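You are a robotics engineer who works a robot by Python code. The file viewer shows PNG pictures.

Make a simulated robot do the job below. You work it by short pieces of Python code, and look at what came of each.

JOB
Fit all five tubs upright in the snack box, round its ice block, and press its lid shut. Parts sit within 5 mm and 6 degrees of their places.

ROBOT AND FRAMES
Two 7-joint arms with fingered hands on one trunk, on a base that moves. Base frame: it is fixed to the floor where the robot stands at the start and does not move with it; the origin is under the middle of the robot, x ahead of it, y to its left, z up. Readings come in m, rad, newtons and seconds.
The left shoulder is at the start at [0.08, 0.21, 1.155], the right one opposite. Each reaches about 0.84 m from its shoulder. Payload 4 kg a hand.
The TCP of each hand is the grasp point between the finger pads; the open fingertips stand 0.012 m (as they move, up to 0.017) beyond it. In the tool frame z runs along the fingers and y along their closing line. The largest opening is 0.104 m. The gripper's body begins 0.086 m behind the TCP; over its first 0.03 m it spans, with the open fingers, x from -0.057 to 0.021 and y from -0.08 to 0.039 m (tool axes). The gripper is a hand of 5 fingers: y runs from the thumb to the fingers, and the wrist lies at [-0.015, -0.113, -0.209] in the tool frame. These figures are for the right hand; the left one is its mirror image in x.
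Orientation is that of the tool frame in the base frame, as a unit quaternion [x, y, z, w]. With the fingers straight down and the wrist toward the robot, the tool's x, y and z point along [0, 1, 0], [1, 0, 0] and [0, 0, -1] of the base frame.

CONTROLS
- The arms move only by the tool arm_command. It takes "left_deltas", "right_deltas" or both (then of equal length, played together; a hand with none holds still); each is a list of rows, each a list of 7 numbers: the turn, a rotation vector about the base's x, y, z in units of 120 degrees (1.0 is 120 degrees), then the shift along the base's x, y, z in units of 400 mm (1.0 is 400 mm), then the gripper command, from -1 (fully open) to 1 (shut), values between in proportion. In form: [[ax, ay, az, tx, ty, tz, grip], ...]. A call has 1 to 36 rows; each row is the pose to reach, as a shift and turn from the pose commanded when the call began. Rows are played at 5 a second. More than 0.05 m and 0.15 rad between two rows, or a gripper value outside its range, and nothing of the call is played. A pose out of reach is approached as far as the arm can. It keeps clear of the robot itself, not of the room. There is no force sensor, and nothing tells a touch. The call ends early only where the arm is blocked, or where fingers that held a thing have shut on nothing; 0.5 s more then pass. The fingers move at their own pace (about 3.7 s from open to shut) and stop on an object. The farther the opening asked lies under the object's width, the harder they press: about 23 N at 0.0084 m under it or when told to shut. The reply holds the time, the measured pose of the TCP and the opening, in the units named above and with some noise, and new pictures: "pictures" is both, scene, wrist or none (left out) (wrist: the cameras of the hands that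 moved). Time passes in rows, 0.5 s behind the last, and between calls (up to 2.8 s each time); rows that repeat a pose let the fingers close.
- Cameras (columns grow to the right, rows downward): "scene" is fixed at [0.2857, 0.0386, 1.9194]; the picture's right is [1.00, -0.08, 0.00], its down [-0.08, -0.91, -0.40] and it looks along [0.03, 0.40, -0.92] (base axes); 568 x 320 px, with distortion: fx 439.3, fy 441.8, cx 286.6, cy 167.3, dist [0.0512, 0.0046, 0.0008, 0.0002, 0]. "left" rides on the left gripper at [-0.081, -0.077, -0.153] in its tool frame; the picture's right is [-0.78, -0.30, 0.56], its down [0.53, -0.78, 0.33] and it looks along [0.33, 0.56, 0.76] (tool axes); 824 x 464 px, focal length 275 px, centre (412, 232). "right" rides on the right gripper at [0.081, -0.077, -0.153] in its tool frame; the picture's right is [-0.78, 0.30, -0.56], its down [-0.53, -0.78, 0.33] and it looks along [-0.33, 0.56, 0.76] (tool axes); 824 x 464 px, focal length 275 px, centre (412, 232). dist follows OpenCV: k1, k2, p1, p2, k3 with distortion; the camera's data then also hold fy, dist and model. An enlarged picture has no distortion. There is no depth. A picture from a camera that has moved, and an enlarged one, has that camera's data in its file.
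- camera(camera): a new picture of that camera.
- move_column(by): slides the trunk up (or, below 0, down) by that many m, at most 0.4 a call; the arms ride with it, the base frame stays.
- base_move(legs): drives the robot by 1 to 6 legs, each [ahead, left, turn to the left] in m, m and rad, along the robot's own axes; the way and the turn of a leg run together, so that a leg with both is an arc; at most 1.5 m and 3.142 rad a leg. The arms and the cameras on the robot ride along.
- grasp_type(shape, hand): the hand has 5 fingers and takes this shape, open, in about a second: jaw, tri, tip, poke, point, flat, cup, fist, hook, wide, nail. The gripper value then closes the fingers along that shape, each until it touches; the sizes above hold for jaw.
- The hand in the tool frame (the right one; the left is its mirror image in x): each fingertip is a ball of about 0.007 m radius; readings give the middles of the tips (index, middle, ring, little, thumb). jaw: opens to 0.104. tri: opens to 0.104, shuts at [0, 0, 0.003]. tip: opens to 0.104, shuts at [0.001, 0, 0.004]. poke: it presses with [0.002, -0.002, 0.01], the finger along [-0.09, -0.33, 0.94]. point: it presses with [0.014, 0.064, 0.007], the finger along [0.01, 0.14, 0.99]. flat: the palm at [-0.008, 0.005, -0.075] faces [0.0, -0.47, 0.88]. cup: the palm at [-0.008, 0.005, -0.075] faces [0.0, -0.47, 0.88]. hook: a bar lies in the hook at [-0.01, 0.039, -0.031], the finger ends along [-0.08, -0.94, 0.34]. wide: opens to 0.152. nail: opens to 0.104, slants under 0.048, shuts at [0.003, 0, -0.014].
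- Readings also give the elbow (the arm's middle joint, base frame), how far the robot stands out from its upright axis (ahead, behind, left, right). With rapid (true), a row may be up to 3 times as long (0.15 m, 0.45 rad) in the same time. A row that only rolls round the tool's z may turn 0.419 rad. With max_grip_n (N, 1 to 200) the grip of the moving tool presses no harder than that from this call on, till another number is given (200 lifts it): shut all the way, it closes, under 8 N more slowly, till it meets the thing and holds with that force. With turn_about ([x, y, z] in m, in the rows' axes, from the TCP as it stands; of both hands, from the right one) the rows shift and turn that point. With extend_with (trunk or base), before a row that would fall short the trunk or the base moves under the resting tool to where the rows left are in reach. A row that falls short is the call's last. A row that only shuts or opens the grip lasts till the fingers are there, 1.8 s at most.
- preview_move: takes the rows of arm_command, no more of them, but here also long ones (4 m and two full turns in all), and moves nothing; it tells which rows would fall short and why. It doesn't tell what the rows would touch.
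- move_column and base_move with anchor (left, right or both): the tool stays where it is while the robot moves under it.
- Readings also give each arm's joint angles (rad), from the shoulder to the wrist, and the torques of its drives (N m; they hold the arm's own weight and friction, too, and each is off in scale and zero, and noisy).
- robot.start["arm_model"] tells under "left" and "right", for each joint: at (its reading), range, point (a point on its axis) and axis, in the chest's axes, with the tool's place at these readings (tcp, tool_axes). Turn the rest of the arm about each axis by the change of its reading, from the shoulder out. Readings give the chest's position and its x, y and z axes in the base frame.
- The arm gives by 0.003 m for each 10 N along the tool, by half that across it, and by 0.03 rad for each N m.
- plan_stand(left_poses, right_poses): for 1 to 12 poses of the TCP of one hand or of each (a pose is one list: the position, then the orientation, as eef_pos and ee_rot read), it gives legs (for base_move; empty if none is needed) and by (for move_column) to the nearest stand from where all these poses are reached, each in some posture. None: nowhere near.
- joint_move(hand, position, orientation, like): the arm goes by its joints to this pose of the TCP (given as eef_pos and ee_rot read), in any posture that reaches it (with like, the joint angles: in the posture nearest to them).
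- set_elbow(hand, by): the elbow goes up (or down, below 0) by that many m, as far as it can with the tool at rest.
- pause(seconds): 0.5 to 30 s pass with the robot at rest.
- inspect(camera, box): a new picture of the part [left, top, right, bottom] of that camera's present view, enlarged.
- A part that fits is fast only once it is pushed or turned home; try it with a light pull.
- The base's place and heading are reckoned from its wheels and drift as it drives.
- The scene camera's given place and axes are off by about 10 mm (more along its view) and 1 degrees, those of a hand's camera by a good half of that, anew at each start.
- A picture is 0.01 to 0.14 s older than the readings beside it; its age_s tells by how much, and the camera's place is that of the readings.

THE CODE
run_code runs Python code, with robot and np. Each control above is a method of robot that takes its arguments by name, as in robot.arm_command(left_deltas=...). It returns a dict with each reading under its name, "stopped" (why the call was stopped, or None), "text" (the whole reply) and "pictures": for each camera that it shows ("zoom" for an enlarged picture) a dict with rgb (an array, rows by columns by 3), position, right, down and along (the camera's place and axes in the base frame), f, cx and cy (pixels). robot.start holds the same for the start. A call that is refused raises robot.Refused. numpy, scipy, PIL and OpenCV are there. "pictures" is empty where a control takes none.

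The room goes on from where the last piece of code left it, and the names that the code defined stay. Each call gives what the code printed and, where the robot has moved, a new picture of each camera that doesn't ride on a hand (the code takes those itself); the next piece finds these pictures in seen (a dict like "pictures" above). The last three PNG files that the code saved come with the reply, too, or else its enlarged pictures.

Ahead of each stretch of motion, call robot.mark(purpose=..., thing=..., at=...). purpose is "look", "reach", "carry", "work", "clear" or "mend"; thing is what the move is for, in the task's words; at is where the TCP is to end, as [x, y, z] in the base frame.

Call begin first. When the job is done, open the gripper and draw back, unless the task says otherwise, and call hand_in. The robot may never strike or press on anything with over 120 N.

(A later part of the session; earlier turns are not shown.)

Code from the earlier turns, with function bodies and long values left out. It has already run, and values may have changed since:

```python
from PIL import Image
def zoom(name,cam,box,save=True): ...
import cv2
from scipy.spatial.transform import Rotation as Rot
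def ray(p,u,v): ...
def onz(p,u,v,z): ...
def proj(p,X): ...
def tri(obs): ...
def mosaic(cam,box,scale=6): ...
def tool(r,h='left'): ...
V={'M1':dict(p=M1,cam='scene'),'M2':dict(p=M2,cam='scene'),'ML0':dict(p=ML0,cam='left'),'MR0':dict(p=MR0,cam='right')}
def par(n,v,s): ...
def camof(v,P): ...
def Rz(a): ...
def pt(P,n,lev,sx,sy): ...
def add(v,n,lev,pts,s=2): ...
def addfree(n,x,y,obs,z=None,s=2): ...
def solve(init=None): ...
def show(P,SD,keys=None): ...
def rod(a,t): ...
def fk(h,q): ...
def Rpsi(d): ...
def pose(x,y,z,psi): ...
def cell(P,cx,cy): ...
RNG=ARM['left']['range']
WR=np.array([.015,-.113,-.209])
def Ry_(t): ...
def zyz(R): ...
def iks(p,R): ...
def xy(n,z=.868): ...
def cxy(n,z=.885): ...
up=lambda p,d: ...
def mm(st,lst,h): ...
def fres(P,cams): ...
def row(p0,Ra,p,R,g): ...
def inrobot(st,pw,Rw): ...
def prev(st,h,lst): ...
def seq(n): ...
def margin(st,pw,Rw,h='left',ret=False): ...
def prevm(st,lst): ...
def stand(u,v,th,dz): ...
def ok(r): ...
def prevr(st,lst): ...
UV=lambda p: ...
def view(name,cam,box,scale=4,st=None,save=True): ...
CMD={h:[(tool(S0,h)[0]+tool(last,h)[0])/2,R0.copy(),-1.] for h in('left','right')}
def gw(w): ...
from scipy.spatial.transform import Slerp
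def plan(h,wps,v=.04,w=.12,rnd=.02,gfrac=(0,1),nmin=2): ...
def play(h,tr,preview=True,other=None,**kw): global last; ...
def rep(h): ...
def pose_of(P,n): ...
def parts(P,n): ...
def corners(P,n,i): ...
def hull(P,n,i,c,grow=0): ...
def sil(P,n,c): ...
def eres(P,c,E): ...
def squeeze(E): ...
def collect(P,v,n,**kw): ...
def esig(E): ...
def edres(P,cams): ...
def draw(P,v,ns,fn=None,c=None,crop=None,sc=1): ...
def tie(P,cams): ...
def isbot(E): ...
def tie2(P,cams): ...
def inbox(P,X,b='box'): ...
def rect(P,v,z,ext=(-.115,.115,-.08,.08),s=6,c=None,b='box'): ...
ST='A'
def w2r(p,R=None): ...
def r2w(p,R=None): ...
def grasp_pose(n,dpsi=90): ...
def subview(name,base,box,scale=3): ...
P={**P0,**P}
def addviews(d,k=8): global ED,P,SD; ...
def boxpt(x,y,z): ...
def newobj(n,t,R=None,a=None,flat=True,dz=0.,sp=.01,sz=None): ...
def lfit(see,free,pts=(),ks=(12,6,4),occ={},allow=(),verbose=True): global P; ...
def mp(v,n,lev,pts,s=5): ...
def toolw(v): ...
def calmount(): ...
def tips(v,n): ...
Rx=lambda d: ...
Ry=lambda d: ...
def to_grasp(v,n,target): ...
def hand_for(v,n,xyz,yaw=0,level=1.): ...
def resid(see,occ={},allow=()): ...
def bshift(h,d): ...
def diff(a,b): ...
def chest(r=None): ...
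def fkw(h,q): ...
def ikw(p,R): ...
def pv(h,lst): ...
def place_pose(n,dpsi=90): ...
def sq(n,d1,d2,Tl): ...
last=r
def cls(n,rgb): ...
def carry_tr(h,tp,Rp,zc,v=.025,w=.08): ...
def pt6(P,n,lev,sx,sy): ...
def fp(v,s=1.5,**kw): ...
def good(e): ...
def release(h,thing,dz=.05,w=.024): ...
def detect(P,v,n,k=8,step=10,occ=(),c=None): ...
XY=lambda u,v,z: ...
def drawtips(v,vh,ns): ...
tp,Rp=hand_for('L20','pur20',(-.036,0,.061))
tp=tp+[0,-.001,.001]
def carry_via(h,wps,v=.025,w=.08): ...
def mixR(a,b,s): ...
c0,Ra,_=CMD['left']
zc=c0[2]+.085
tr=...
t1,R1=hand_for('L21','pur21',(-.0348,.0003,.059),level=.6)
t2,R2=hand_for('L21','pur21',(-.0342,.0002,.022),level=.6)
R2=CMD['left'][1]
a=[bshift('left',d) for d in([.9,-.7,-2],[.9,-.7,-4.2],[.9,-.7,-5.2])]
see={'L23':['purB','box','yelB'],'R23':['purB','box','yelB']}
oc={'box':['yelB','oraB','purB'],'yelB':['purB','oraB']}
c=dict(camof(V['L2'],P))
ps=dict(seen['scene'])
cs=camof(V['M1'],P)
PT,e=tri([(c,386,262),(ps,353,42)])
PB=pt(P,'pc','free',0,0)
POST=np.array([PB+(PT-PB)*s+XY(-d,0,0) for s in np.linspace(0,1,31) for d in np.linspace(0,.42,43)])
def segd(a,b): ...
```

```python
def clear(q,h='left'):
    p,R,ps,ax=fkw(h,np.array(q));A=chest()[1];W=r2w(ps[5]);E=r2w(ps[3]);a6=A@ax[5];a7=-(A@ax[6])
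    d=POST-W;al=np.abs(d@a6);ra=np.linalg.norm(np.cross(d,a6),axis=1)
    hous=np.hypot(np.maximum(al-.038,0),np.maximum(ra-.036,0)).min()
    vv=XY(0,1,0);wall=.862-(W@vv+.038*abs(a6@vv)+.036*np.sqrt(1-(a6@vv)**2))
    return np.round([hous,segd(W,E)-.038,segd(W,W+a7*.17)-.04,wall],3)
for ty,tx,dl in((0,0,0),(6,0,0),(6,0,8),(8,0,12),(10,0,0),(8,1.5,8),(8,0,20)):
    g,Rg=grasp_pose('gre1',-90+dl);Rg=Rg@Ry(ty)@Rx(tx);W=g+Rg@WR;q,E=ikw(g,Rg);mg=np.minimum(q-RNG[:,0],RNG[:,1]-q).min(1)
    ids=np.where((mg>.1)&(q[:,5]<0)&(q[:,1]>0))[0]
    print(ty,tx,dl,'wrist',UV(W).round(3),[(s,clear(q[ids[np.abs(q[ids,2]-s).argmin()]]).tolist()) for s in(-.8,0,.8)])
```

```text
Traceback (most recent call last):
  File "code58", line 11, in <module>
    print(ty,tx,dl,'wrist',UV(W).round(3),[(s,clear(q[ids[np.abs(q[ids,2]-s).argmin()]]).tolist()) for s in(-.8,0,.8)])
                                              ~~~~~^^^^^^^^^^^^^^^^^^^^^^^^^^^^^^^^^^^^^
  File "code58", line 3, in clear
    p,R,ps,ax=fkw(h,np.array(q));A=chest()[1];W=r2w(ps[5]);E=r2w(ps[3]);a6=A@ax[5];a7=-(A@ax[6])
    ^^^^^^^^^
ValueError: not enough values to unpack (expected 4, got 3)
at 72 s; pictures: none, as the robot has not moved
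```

```python
def clear(q,h='left'):
    q=np.array(q);p,R,ps=fkw(h,q);ax=fk(h,q)[3];A=chest()[1];W=r2w(ps[5]);E=r2w(ps[3]);a6=A@ax[5];a7=-(A@ax[6])
    d=POST-W;al=np.abs(d@a6);ra=np.linalg.norm(np.cross(d,a6),axis=1)
    hous=np.hypot(np.maximum(al-.038,0),np.maximum(ra-.036,0)).min()
    vv=XY(0,1,0);wall=.862-(W@vv+.038*abs(a6@vv)+.036*np.sqrt(1-(a6@vv)**2))
    return np.round([hous,segd(W,E)-.038,segd(W,W+a7*.17)-.04,wall],3)
for ty,tx,dl in((0,0,0),(6,0,0),(6,0,8),(8,0,12),(10,0,0),(8,1.5,8),(8,0,20)):
    g,Rg=grasp_pose('gre1',-90+dl);Rg=Rg@Ry(ty)@Rx(tx);W=g+Rg@WR;q,E=ikw(g,Rg);mg=np.minimum(q-RNG[:,0],RNG[:,1]-q).min(1)
    ids=np.where((mg>.1)&(q[:,5]<0)&(q[:,1]>0))[0]
    print(ty,tx,dl,'wrist',UV(W).round(3),[(s,clear(q[ids[np.abs(q[ids,2]-s).argmin()]]).tolist()) for s in(-.8,0,.8)])
```

```text
0 0 0 wrist [0.454 0.796 1.08 ] [(-0.8, [0.037, 0.01, 0.046, 0.015]), (0, [0.036, 0.02, 0.046, 0.017]), (0.8, [0.034, 0.032, 0.046, 0.022])]
6 0 0 wrist [0.45  0.774 1.08 ] [(-0.8, [0.027, 0.015, 0.039, 0.035]), (0, [0.027, 0.026, 0.039, 0.037]), (0.8, [0.027, 0.035, 0.039, 0.043])]
6 0 8 wrist [0.448 0.758 1.08 ] [(-0.8, [0.027, 0.022, 0.039, 0.049]), (0, [0.028, 0.032, 0.039, 0.052]), (0.8, [0.028, 0.039, 0.039, 0.058])]
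8 0 12 wrist [0.449 0.743 1.08 ] [(-0.8, [0.033, 0.03, 0.043, 0.064]), (0, [0.034, 0.038, 0.043, 0.066]), (0.8, [0.033, 0.044, 0.043, 0.072])]
10 0 0 wrist [0.447 0.76  1.079] [(-0.8, [0.025, 0.02, 0.037, 0.048]), (0, [0.025, 0.03, 0.037, 0.051]), (0.8, [0.026, 0.037, 0.037, 0.057])]
8 1.5 8 wrist [0.453 0.75  1.083] [(-0.8, [0.035, 0.03, 0.046, 0.057]), (0, [0.036, 0.039, 0.046, 0.059]), (0.8, [0.036, 0.046, 0.046, 0.064])]
8 0 20 wrist [0.452 0.728 1.08 ] [(-0.8, [0.043, 0.041, 0.05, 0.079]), (0, [0.046, 0.049, 0.05, 0.081]), (0.8, [0.043, 0.052, 0.05, 0.087])]
at 72 s; pictures: none, as the robot has not moved
```

```python
g,Rg=grasp_pose('gre1',-90+2.5);Rg=Rg@Ry(6)@Rx(-.5);g=g+[.001,.002,0]
q,E=ikw(up(g,.018),Rg);mg=np.minimum(q-RNG[:,0],RNG[:,1]-q).min(1);ids=np.where((mg>0)&(q[:,5]<0))[0]
worst=np.min([clear(q[i]) for i in ids],0);print('worst',worst)
c0,Ra,_=CMD['left']
w1=(XY(.47,.56,.95),mixR(Ra,Rg,.45),gw(.028));w2=(XY(.56,.685,.935),mixR(Ra,Rg,.88),gw(.028))
wend=[(up(g,.045)+[0,-.008,0],Rg,gw(.028)),(up(g,.018),Rg,gw(.028))]
tr=plan('left',[w1,w2]+wend,v=.04,w=.125);print(len(tr),pv('left',[(p,R) for p,R,_ in tr]+[(g,Rg)]))
robot.mark(purpose='reach',thing='mints tub',at=g.tolist())
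if pv('left',[(p,R) for p,R,_ in tr]+[(g,Rg)]).startswith('every'):
    assert play('left',plan('left',[w1,w2],v=.04,w=.125))
    print(clear(last['left_joint angles']))
```

```text
worst [0.026 0.015 0.038 0.036]
17 every row is in reach
left t 74.9 cmd [0.6735 0.5738 0.935 ] err mm [ 0.3 -0.9  1.4] deg [-0.18  0.07 -0.2 ] w 0.0268 
  q [0.33, 0.457, 0.237, 1.316, 0.356, -1.267, -0.937] tq [0.33, 12.22, -0.35, 6.05, 0.78, 0.71, -0.14] elb [0.3372, 0.3872, 1.0671] chest [0.1979, 0.1167, 1.3467]
[0.096 0.099 0.096 0.134]
at 75 s; pictures: scene
```

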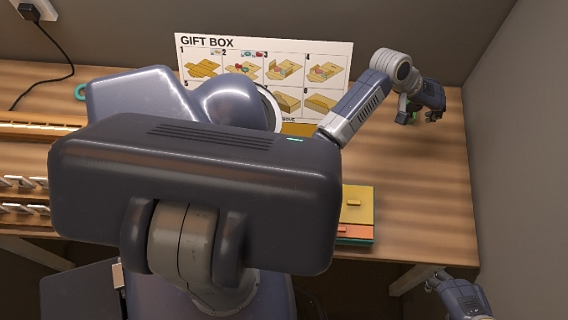

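```python
robot.mark(purpose='reach',thing='mints tub',at=g.tolist())
assert play('left',plan('left',wend,v=.03,w=.1));print(last['left_fingertips'],clear(last['left_joint angles']))
view('L24','left',[300,130,600,400],4,'A',save=False)
view('R24','right',[230,0,540,230],4,'A',save=False);subview('R24b','R24',[420,40,557,170],6)
view('M24','scene',[335,20,470,135],6)
see={'L24':['gre1'],'R24':['box','ice','yelB'],'R24b':['gre1']};oc={'box':['yelB','oraB','purB'],'ice':['yelB','purB'],'yelB':['purB']}
lfit(see,[],ks=(18,8,4),occ=oc);resid({k:see[k] for k in('L24','R24b')},oc);tips('L24','gre1')
drawtips('L24','L24',see['L24']);drawtips('R24b','L24',see['R24b'])
```

```text
left t 76.6 cmd [0.6891 0.6476 0.8888] err mm [-1.3  1.3  1.6] deg [-0.15  0.07  0.07] w 0.0268 
  q [0.522, 0.726, 0.236, 0.763, 0.461, -1.192, -1.388] tq [-0.02, 14.68, 0.02, 6.28, 0.82, 0.36, -0.09] elb [0.3821, 0.4495, 1.1096] chest [0.1979, 0.1169, 1.3467]
[[-0.0095, 0.0212, 0.0032], [0.0075, 0.0212, 0.004], [0.0255, -0.0076, -0.0549], [0.0348, -0.0092, -0.0619], [0.0004, -0.0215, 0.0033]] [0.025 0.03  0.035 0.04 ]
edges {('L24', 'gre1'): 2, ('R24', 'box'): 2, ('R24', 'ice'): 1, ('R24', 'yelB'): 2, ('R24b', 'gre1'): 2} rms 0.8
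 cam L24 [-0.5 -1.5 -1. ] [-0.04  0.04 -0.12]
 cam R24 [-0.7  0.5 -0.2] [0.04 0.06 0.13]
L24 gre1 [(0, [1, 0, 1], [0.1, 0.1]), (0, [0, -1, 1], [-1.5, 1.2])]
R24b gre1 [(0, [0, 1, 1], [-0.6, 0.2]), (0, [1, 0, 1], [0.1, 0.0, -0.1])]
TCP in gre1 [ 1.6  0.9 66.1] tips [[-6.7, -20.7, 62.2], [10.3, -20.0, 63.1], [21.2, 9.7, 123.2], [29.6, 11.7, 131.1], [1.5, 22.4, 62.7]]
at 77 s; pictures: scene, M24.png, L24_o.png, R24b_o.png
```

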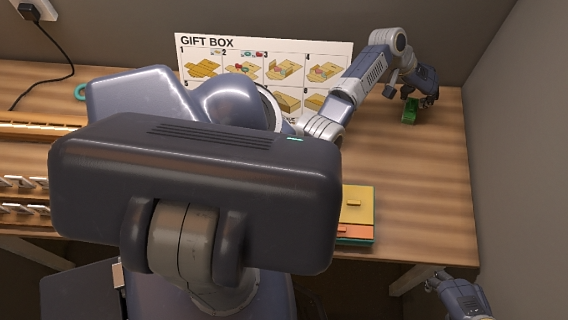

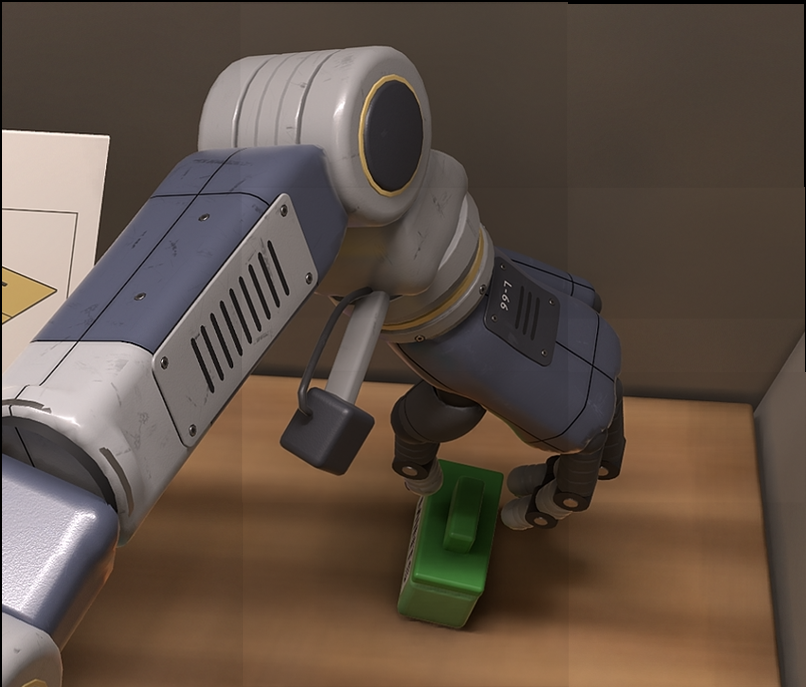

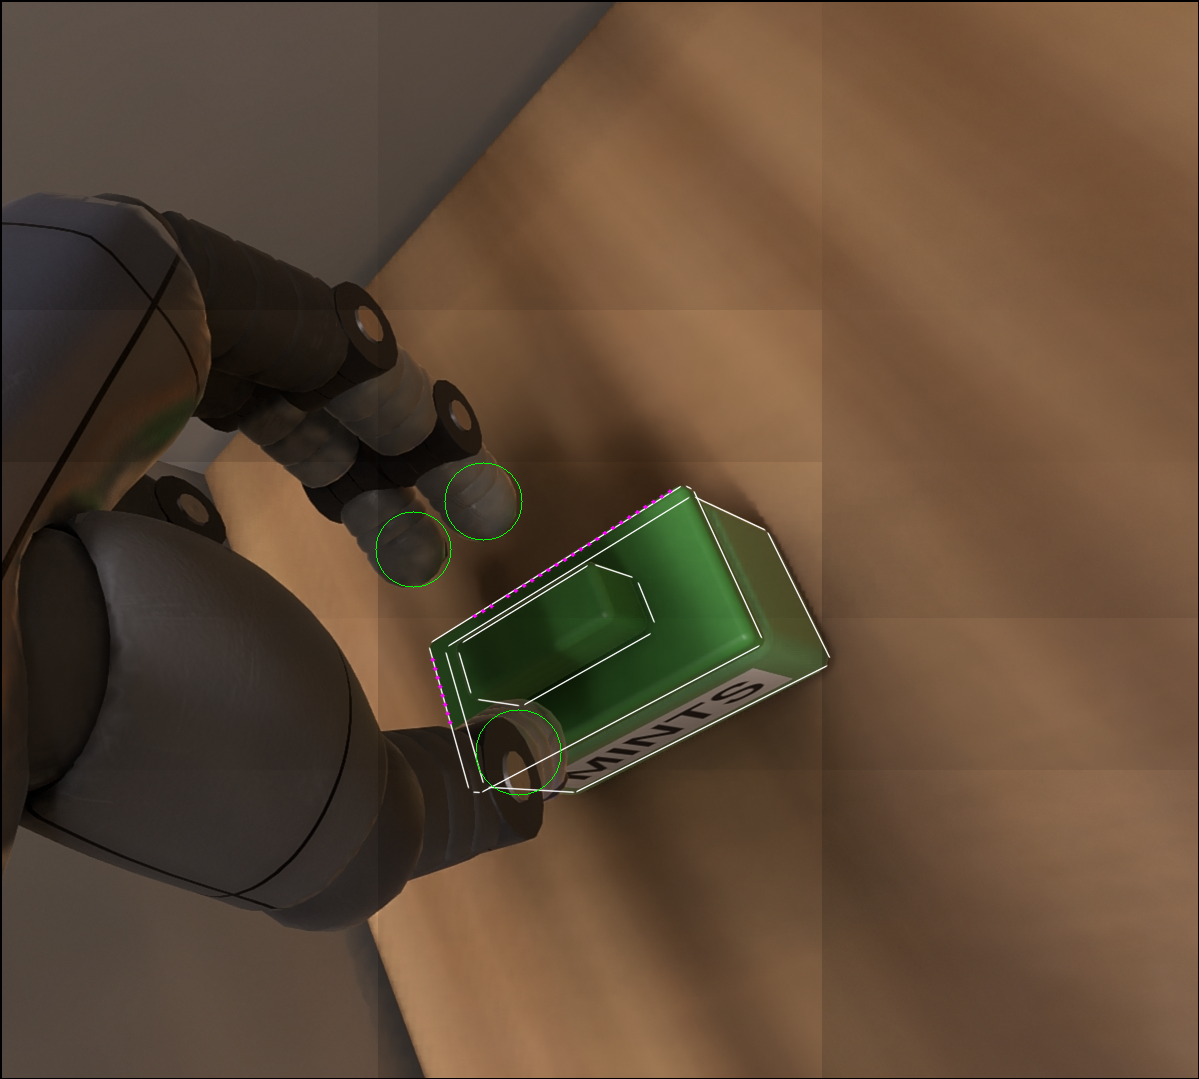

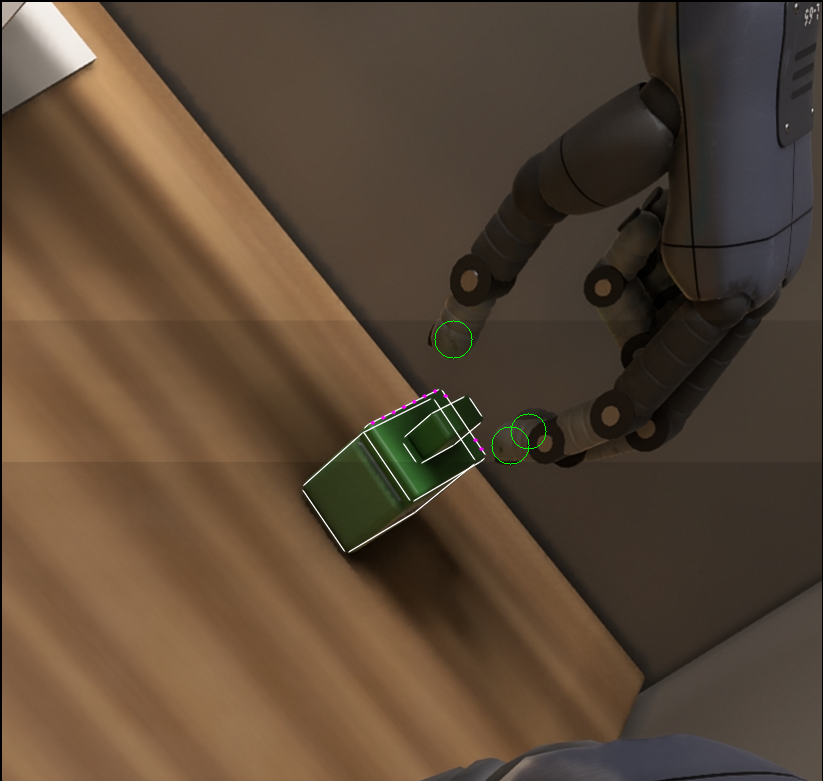

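```python
Rg=Rz(np.radians(-1))@CMD['left'][1]@Rx(-.7)
g=to_grasp('L24','gre1',[-.3,0,.0470]);print(g)
robot.mark(purpose='reach',thing='mints tub',at=g.tolist())
assert play('left',plan('left',[(g,Rg,gw(.02))],v=.012)+[(g,Rg,1.)],max_grip_n=10);print(last['left_fingertips'])
view('L25','left',[300,130,620,400],4,'A',save=False)
view('R25','right',[230,0,540,230],4,'A',save=False);subview('R25b','R25',[420,40,557,170],6);view('M25','scene',[365,80,460,133],6,save=False)
newobj('gre25',[P['gre1_x'],P['gre1_y']],a=P['gre1_a']+.02)
see={'L25':['gre25'],'R25':['box','ice','yelB'],'R25b':['gre25'],'M25':['gre25']}
lfit(see,['gre25'],ks=(18,8,4),occ=oc);resid({k:see[k] for k in('L25','R25b')},oc);tips('L25','gre25')
drawtips('L25','L25',see['L25']);drawtips('R25b','L25',see['R25b'])
```

```text
[0.5773 0.3675 0.8696]
left t 83.6 cmd [0.5773 0.3675 0.8696] err mm [ 0.  -0.7  1.5] deg [ 0.13  0.36 -0.02] w 0.0001 
  q [0.094, -0.143, 0.012, 1.74, 0.36, -1.019, -0.771] tq [0.25, 5.03, -0.08, 6.38, 0.54, 0.79, -0.12] elb [0.1763, 0.3146, 1.0529] chest [0.1975, 0.1151, 1.3453]
[[-0.0088, 0.0042, 0.0039], [0.009, 0.0039, 0.0037], [0.0249, -0.007, -0.0562], [0.0358, -0.0087, -0.062], [-0.0002, -0.0037, 0.0029]]
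edges {('L25', 'gre25'): 0, ('R25', 'box'): 2, ('R25', 'ice'): 2, ('R25', 'yelB'): 2, ('R25b', 'gre25'): 2, ('M25', 'gre25'): 2} rms 0.41
gre25 xy 0.6915 0.6473 in box mm [210.77 316.02  -0.  ] ± [0.23 0.26 0.01] yaw rel, rx, ry [78.69 -0.   -0.  ] ± [0.42 0.   0.  ]
 cam L25 [-0. -0. -0.] [ 0. -0. -0.]
 cam R25 [-1.7 -0.4 -0.4] [-0.15  0.03  0.18]
L25 gre25 []
R25b gre25 [(0, [0, 1, 1], [-0.5, 0.3]), (0, [1, 0, 1], [-0.0, 0.0, -0.1])]
TCP in gre25 [-298.6   -0.2   48.4] tips [[-306.9, -4.7, 43.7], [-289.2, -4.0, 45.7], [-279.8, 8.1, 106.7], [-269.6, 10.1, 113.6], [-298.6, 3.4, 45.4]]
at 84 s; pictures: scene, L25_o.png, R25b_o.png
```

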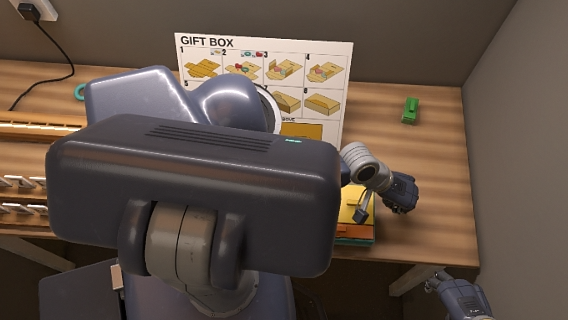

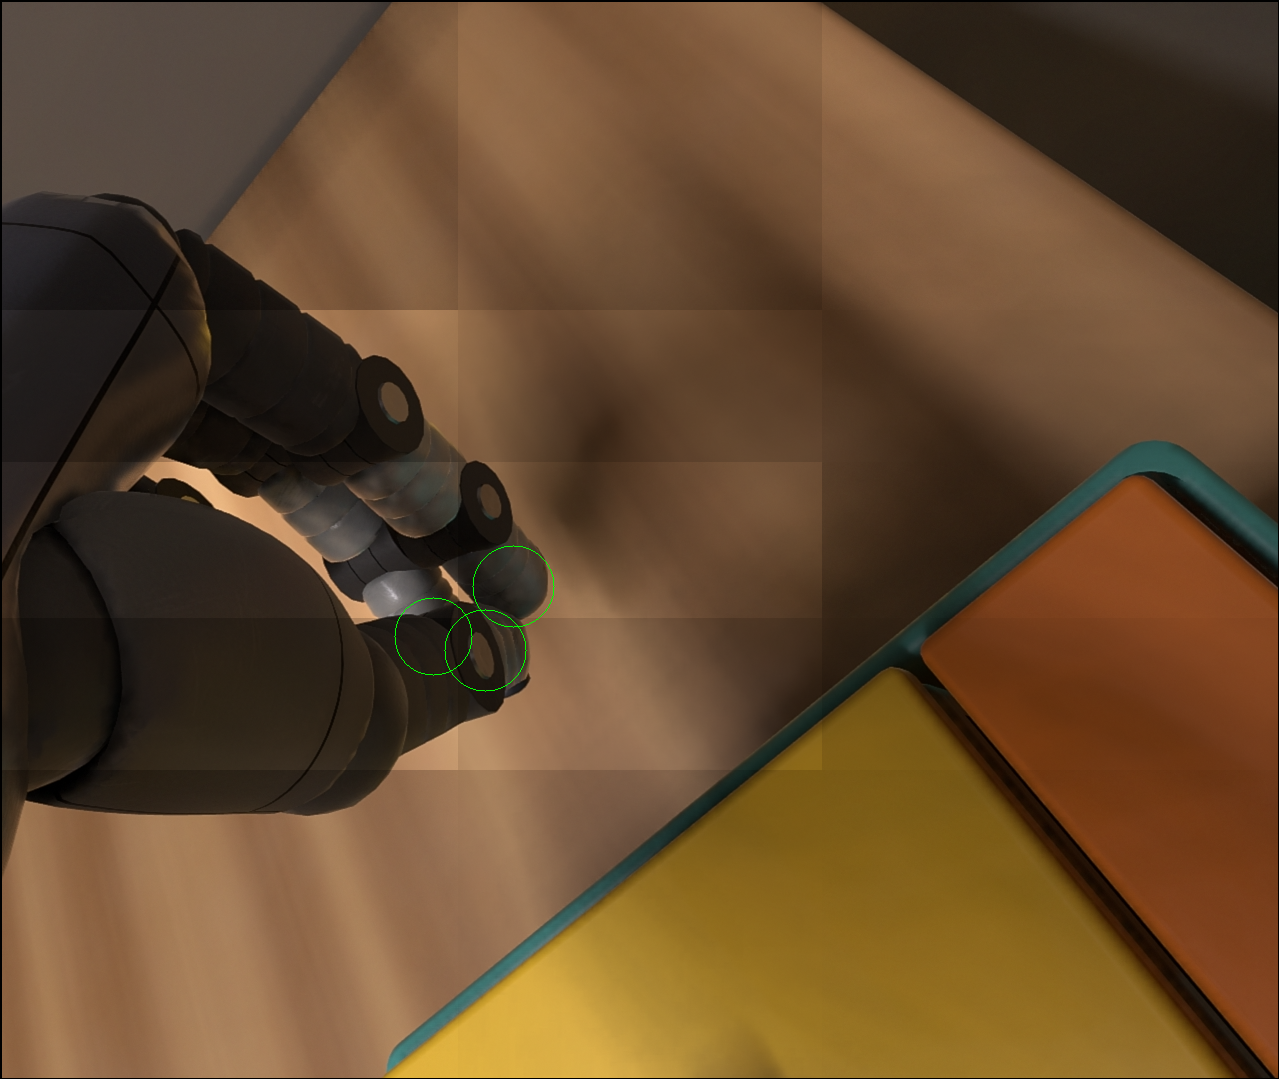

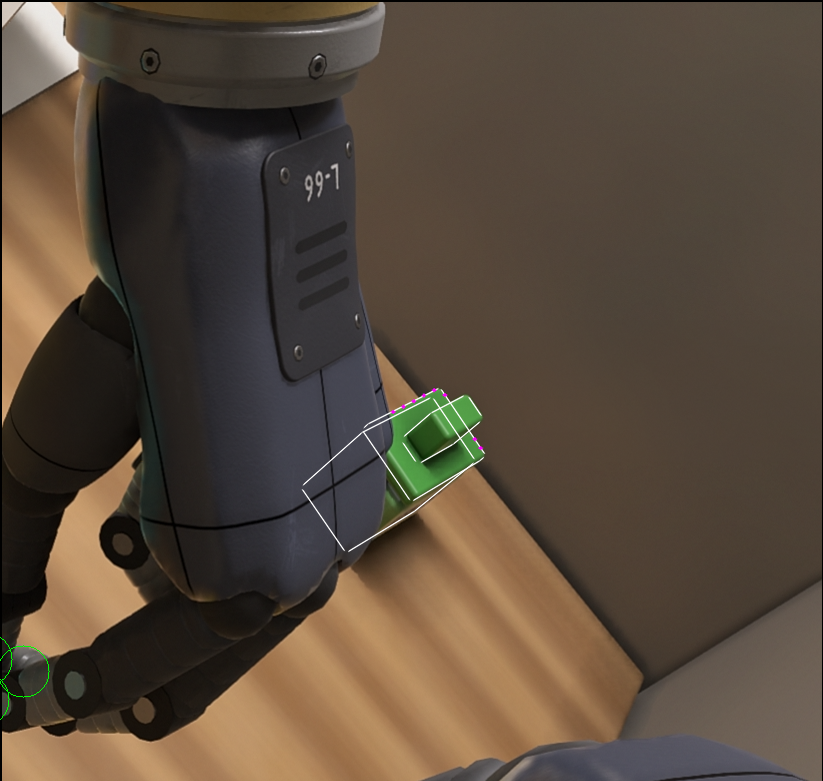

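```python
a=cv2.cvtColor(V['R24']['p']['rgb'],cv2.COLOR_RGB2GRAY).astype(np.float32);b=cv2.cvtColor(V['R25']['p']['rgb'],cv2.COLOR_RGB2GRAY).astype(np.float32)
for nm,(x0,y0,x1,y1) in dict(boxleft=(5,5,400,260),boxright=(420,500,640,700)).items():
    win=cv2.createHanningWindow((x1-x0,y1-y0),cv2.CV_32F);print(nm,cv2.phaseCorrelate(a[y0:y1,x0:x1].copy(),b[y0:y1,x0:x1].copy(),win))
def to_grasp(v,n,target_mm,c0=None):
    h=V[v]['cam'];p,R=toolw(v);t,Rn=pose_of(P,n);d=Rz(-P[ST+'_a'])@(t+Rn@np.array(target_mm)/1000-p)
    assert np.linalg.norm(d[:2])<.008 and abs(d[2])<.04,d
    return (CMD[h][0] if c0 is None else c0)+d
g=to_grasp('L24','gre1',[-.3,0,47.0],wend[-1][0]);print(g)
c0=CMD['left'][0]
robot.mark(purpose='mend',thing='mints tub',at=g.tolist())
tr=plan('left',[(c0+[.015,.03,.04],Rg,gw(.026)),(up(g,.045)+[-.003,-.008,0],Rg,gw(.026)),(up(g,.012),Rg,gw(.026))],v=.04,rnd=.012)
tr=[(p,R,gw(.026)) for p,R,_ in tr]+[(up(g,d),Rg,gw(.022)) for d in(.005,.001,0)]
assert play('left',tr);print(last['left_fingertips'],clear(last['left_joint angles']))
view('L26','left',[300,130,620,400],4,'A',save=False)
view('R26','right',[230,0,540,230],4,'A',save=False);subview('R26b','R26',[420,40,557,170],6)
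see={'L26':['gre1'],'R26':['box','ice','yelB'],'R26b':['gre1']}
lfit(see,[],ks=(18,8,4),occ=oc);resid({k:see[k] for k in('L26','R26b')},oc);tips('L26','gre1')
drawtips('L26','L26',see['L26']);drawtips('R26b','L26',see['R26b']);diff('R24','R26')
```

```text
boxleft ((0.7830953857572638, -0.020836522888174613), 0.9013321868330241)
boxright ((0.9111026857190012, -0.8189260392019975), 0.8264120320638021)
[0.6893 0.6455 0.8696]
left t 86.7 cmd [0.6893 0.6455 0.8696] err mm [ 0.6  0.3 -0.2] deg [ 0.04 -0.12  0.11] w 0.0223 
  q [0.529, 0.73, 0.244, 0.684, 0.492, -1.136, -1.457] tq [0.34, 14.64, -0.02, 6.13, 0.89, 0.35, -0.13] elb [0.3811, 0.4514, 1.1082] chest [0.1985, 0.1157, 1.346]
[[-0.0081, 0.0176, 0.0042], [0.009, 0.0177, 0.0046], [0.0255, -0.0068, -0.0549], [0.0355, -0.0078, -0.0607], [0.0002, -0.0198, 0.0034]] [0.022 0.025 0.034 0.042]
edges {('L26', 'gre1'): 2, ('R26', 'box'): 2, ('R26', 'ice'): 1, ('R26', 'yelB'): 2, ('R26b', 'gre1'): 1} rms 0.66
 cam L26 [-0.3 -0.6 -0.6] [ 0.    0.02 -0.1 ]
 cam R26 [-1.2 -0.3 -0.4] [-0.06  0.14  0.11]
L26 gre1 [(0, [1, 0, 1], [0.0, 0.1]), (0, [0, -1, 1], [-0.9, 0.8])]
R26b gre1 [(0, [0, 1, 1], [0.0, -0.1])]
TCP in gre1 [ 0.5 -1.5 46.2] tips [[-6.7, -19.3, 41.6], [10.3, -19.0, 43.0], [19.9, 7.1, 103.3], [29.2, 8.4, 110.1], [0.7, 18.3, 42.4]]
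at 87 s; pictures: scene, L26_o.png, R26b_o.png, d.png
```

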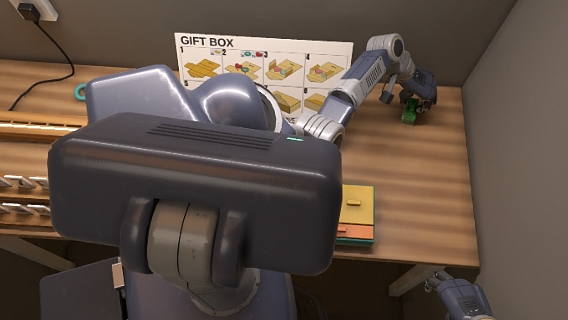

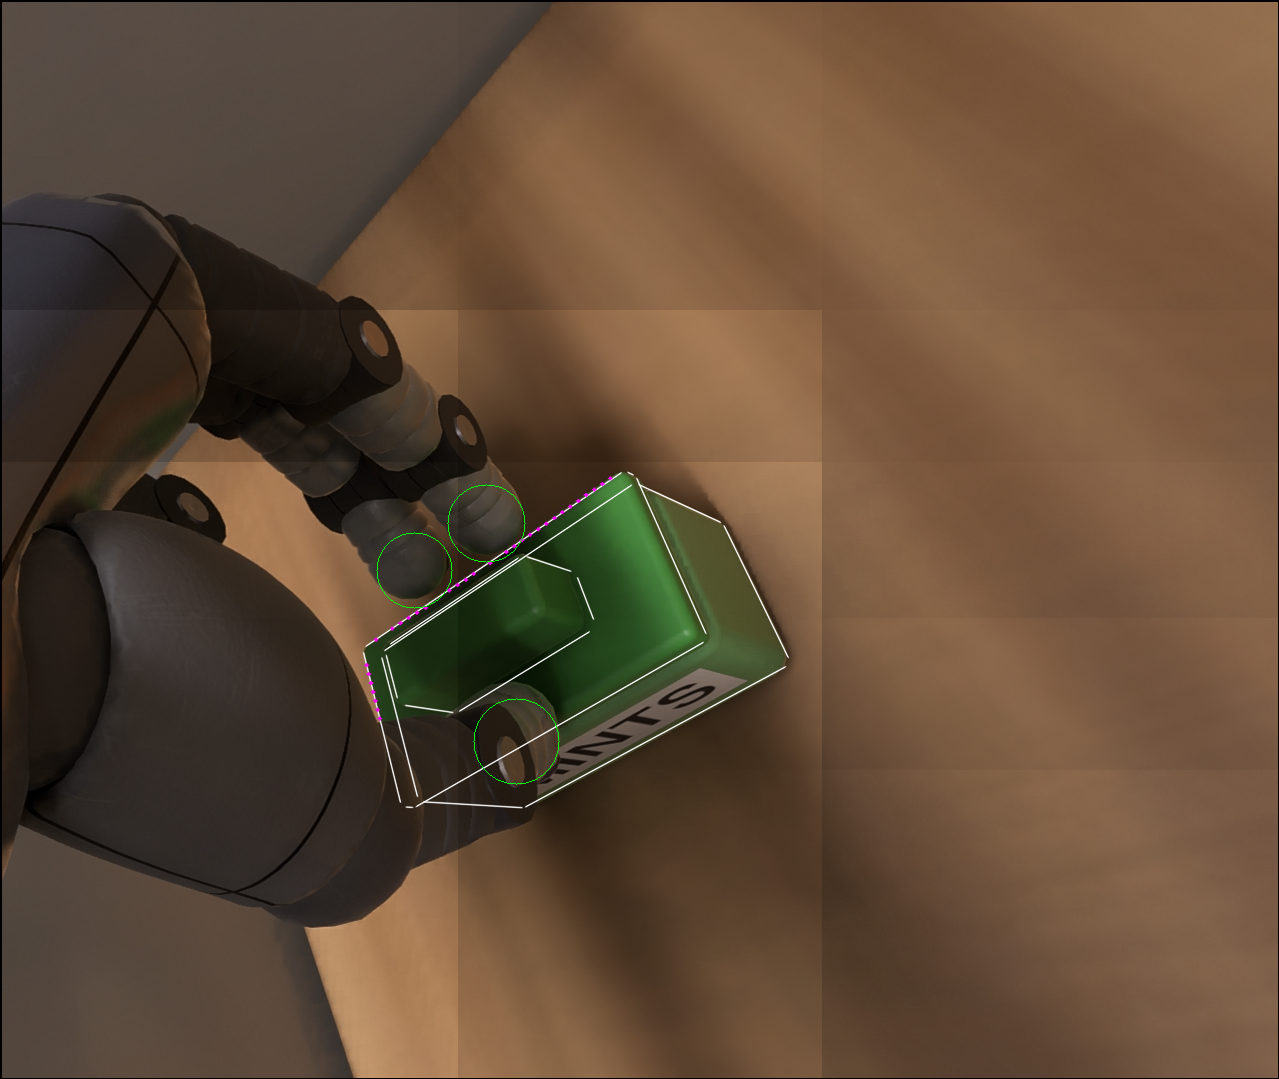

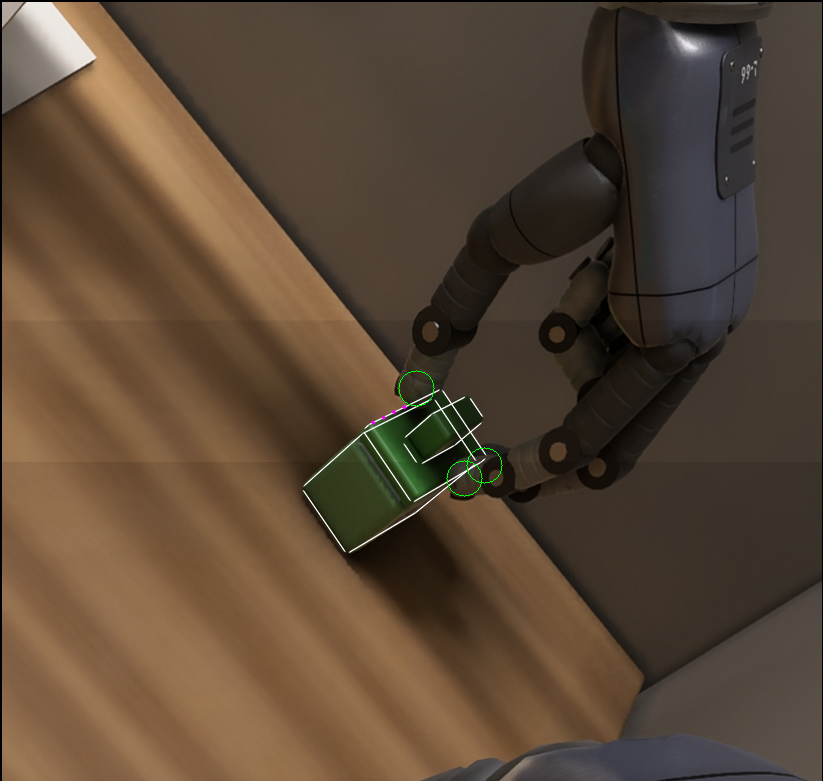

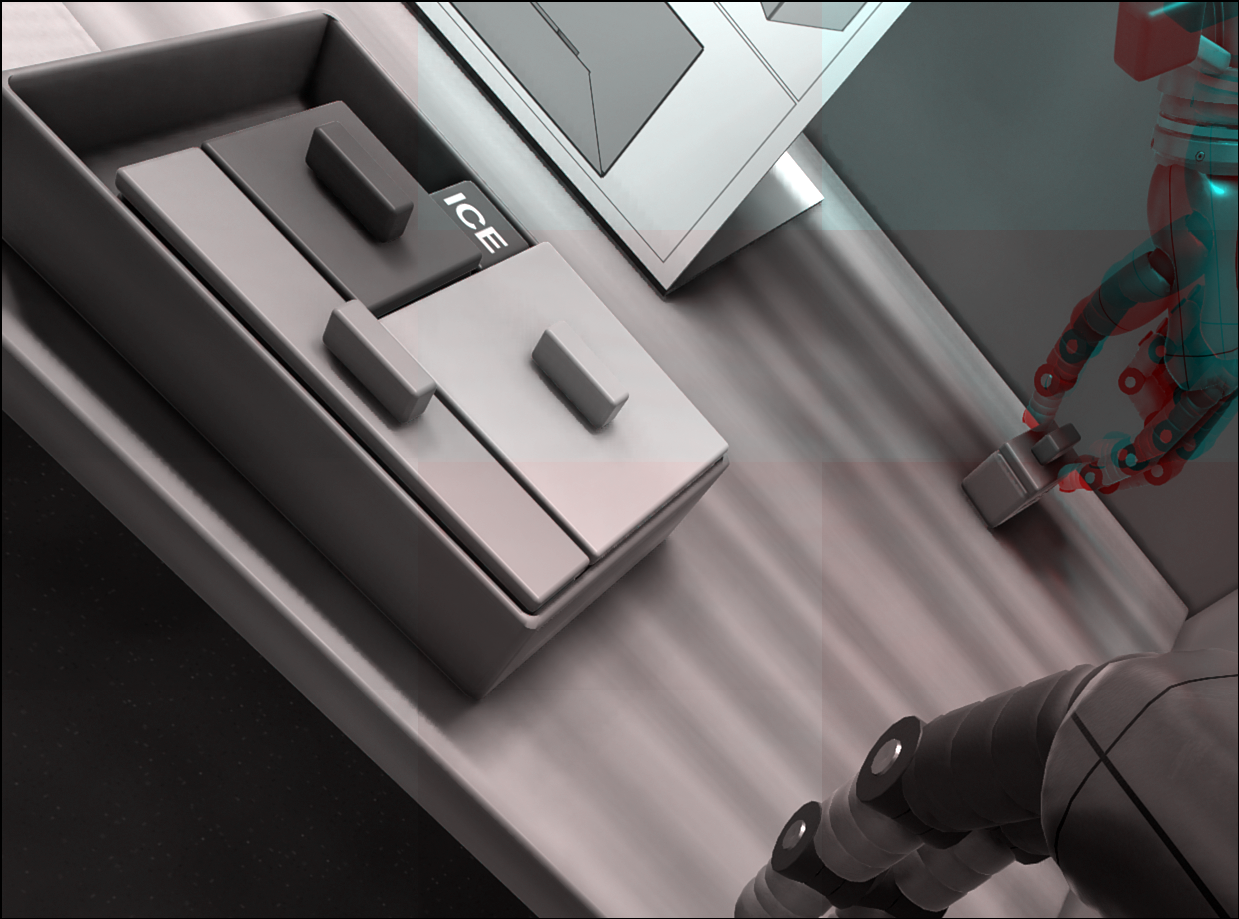

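```python
g=to_grasp('L26','gre1',[.3,-.8,47.3]);print(g)
robot.mark(purpose='reach',thing='mints tub',at=g.tolist())
assert play('left',[(g,Rg,gw(.02)),(g,Rg,1.)],max_grip_n=10);print(last['left_fingertips'])
view('L27','left',[300,130,620,400],4,'A',save=False)
view('R27','right',[230,0,540,230],4,'A',save=False);subview('R27b','R27',[420,40,557,170],6);view('M27','scene',[365,80,460,133],6,save=False)
newobj('gre27',[P['gre1_x'],P['gre1_y']],a=P['gre1_a']+.02)
see={'L27':['gre27'],'R27':['box','ice','yelB'],'R27b':['gre27'],'M27':['gre27']}
lfit(see,['gre27'],ks=(18,8,4),occ=oc);resid({k:see[k] for k in('L27','R27b','M27')},oc);tips('L27','gre27')
drawtips('L27','L27',see['L27']);drawtips('R27b','L27',see['R27b'])
tp,Rp=hand_for('L27','gre27',(-.0678,.0508,.061),yaw=180);tp=tp+[0,0,.001];print(tp,Rp)
c0,Ra,_=CMD['left'];zc=c0[2]+.08
tr=carry_via('left',[(up(c0,.03)+[0,-.006,0],Ra),(XY(.555,.69,zc-.02),mixR(Ra,Rp,.15)),(XY(.46,.585,zc),mixR(Ra,Rp,.55)),(np.r_[tp[:2]+[.008,.004],zc],Rp),(tp,Rp)],v=.028,w=.11);print(len(tr))
print(pv('left',[(p,R) for p,R,_ in tr]+[(up(tp,-d),Rp) for d in(.01,.02,.03,.045)]))
print('min dist to poster: wrist',min(np.linalg.norm(POST-(p+R@WR),axis=1).min() for p,R,_ in tr),'tub',min(np.linalg.norm(POST-up(p,-.045),axis=1).min() for p,R,_ in tr))
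```

```text
[0.6886 0.6455 0.8708]
left t 88.6 cmd [0.6886 0.6455 0.8708] err mm [ 0. -0. -1.] deg [ 0.04 -0.12  0.11] w 0.0131 
  q [0.527, 0.723, 0.244, 0.698, 0.49, -1.141, -1.454] tq [0.36, 15.39, -0.04, 6.09, 0.9, 0.28, -0.13] elb [0.3826, 0.4476, 1.1074] chest [0.1985, 0.1158, 1.346]
[[-0.0079, 0.0114, 0.0032], [0.0084, 0.0069, 0.0031], [0.0247, -0.007, -0.0597], [0.0349, -0.0084, -0.0664], [-0.0015, -0.0137, 0.002]]
edges {('L27', 'gre27'): 1, ('R27', 'box'): 2, ('R27', 'ice'): 1, ('R27', 'yelB'): 2, ('R27b', 'gre27'): 1, ('M27', 'gre27'): 2} rms 0.9
gre27 xy 0.6894 0.6478 in box mm [208.64 316.13   0.  ] ± [0.25 0.31 0.01] yaw rel, rx, ry [92.61 -0.    0.  ] ± [0.26 0.   0.  ]
 cam L27 [-0.5  0.1 -0.3] [ 0.02  0.03 -0.02]
 cam R27 [-1.5 -0.6 -0.2] [-0.06  0.12  0.06]
L27 gre27 [(0, [0, -1, 1], [-0.3, 0.3])]
R27b gre27 [(0, [0, -1, 1], [-0.5, 0.2, 0.1])]
M27 gre27 [(0, [1, 0, 1], [0.6, 0.5, -2.0]), (0, [0, -1, 1], [0.6, -0.6])]
TCP in gre27 [ 0.9 -2.1 47.3] tips [[-9.0, -11.6, 43.6], [7.8, -10.8, 45.3], [20.5, 2.0, 109.2], [30.1, 1.5, 116.9], [2.7, 11.5, 44.9]]
[0.367  0.4376 0.9328] [[-0.9151  0.3935 -0.088 ]
 [ 0.3894  0.9191  0.0602]
 [ 0.1045  0.0208 -0.9943]]
22
every row is in reach
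min dist to poster: wrist 0.07208793459120219 tub 0.1073485541624091
at 89 s; pictures: scene, L27_o.png, R27b_o.png
```

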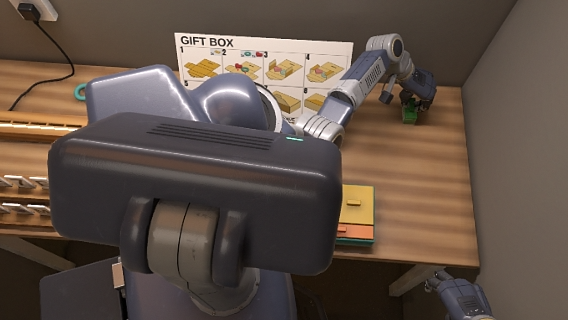

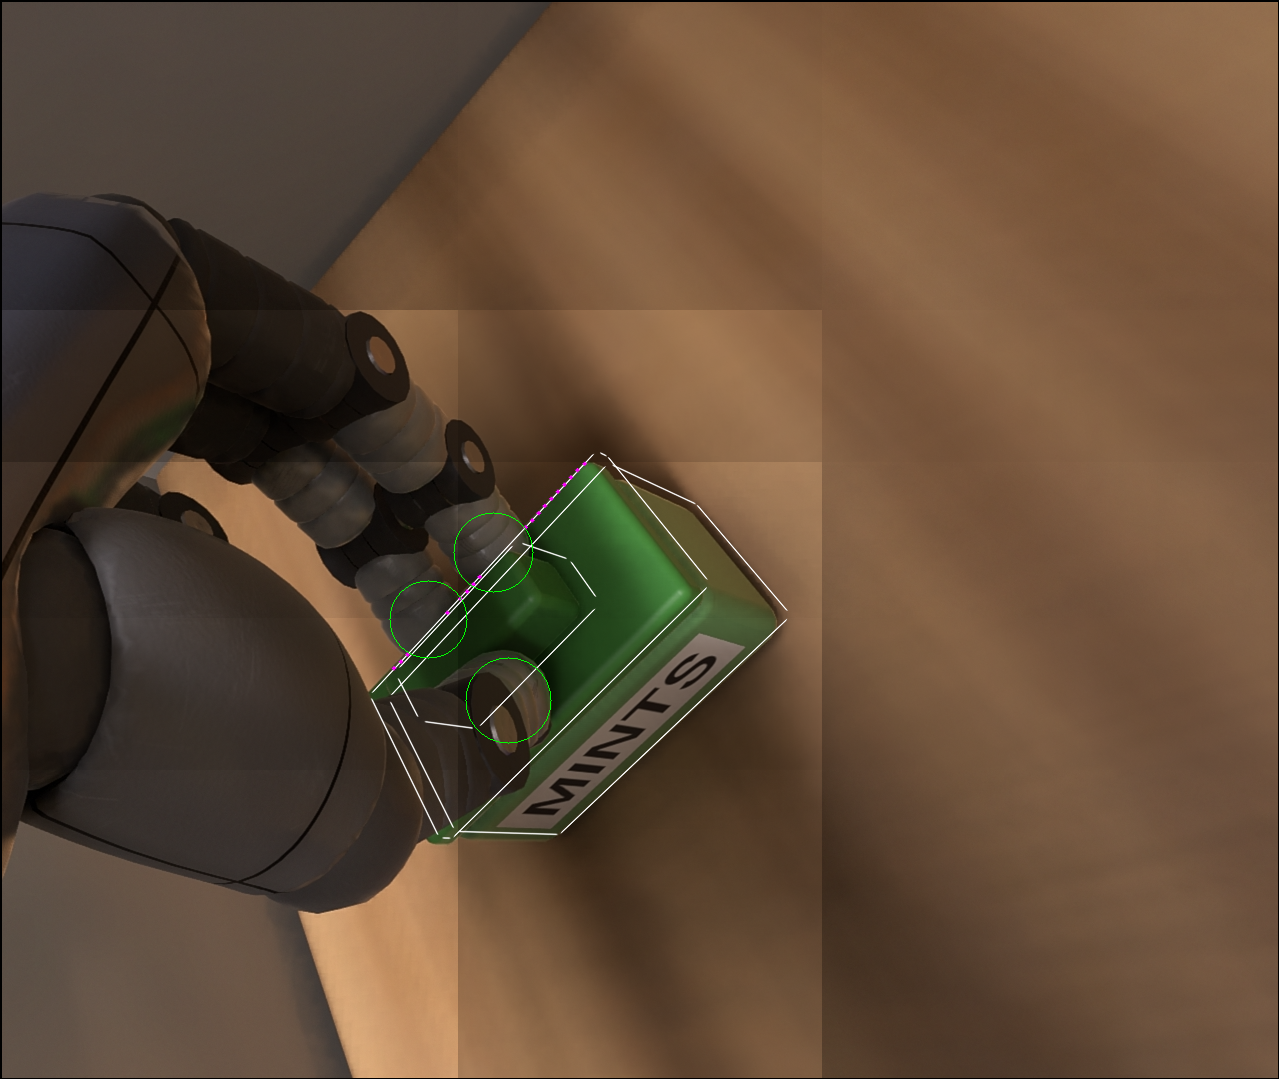

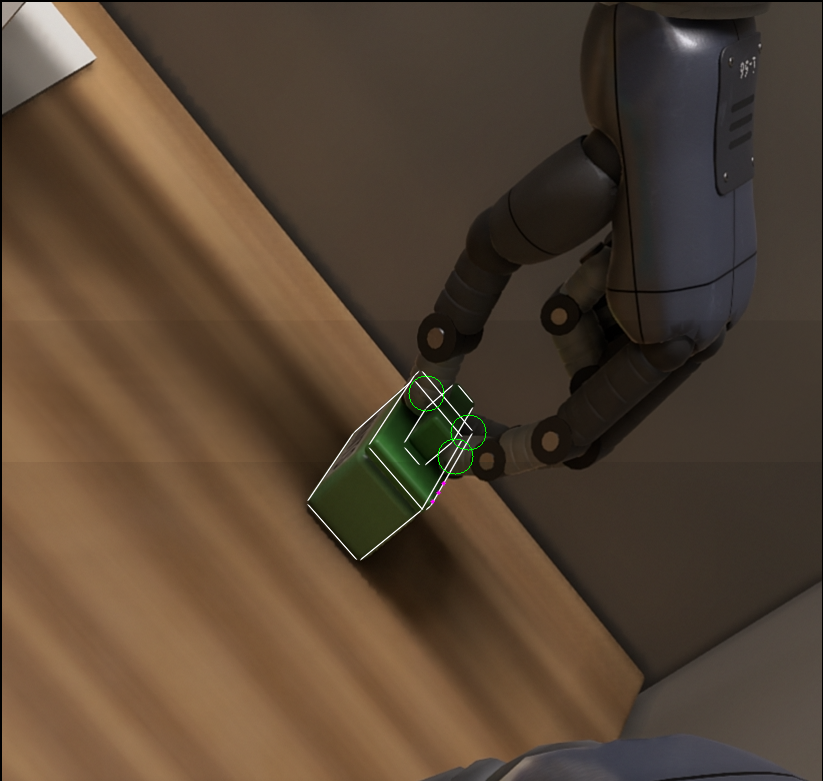

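```python
robot.mark(purpose='carry',thing='mints tub',at=(tp-[0,0,.044]).tolist())
assert play('left',[(c0+[0,-d*.15,d],Ra,1.) for d in(.002,.006,.012,.017,.02)]);print(last['left_fingertips'])
view('L28','left',[300,130,620,400],4,'A',save=False)
view('R28','right',[230,0,540,230],4,'A',save=False);subview('R28b','R28',[420,40,557,170],6);view('M28','scene',[365,80,460,133],6,save=False)
diff('L27','L28')
Image.fromarray(V['R28b']['p']['rgb'][200:620,250:700]).resize((900,840),Image.BICUBIC).save('a.png');Image.fromarray(V['M28']['p']['rgb']).resize((1134,636),Image.BICUBIC).save('b.png')
```

```text
left t 90.1 cmd [0.6886 0.6425 0.8908] err mm [-1.3  1.8 -0.2] deg [-0.02 -0.03  0.11] w 0.0111 
  q [0.517, 0.709, 0.237, 0.787, 0.48, -1.203, -1.403] tq [0.56, 14.89, 0.0, 6.43, 0.96, 0.23, -0.14] elb [0.3788, 0.4447, 1.1058] chest [0.1986, 0.1157, 1.346]
[[-0.0079, 0.0114, 0.0032], [0.0088, 0.0068, 0.0042], [0.0249, -0.0038, -0.0663], [0.0376, -0.0057, -0.0705], [0.0, -0.0139, 0.0022]]
at 90 s; pictures: scene, d.png, a.png, b.png
```

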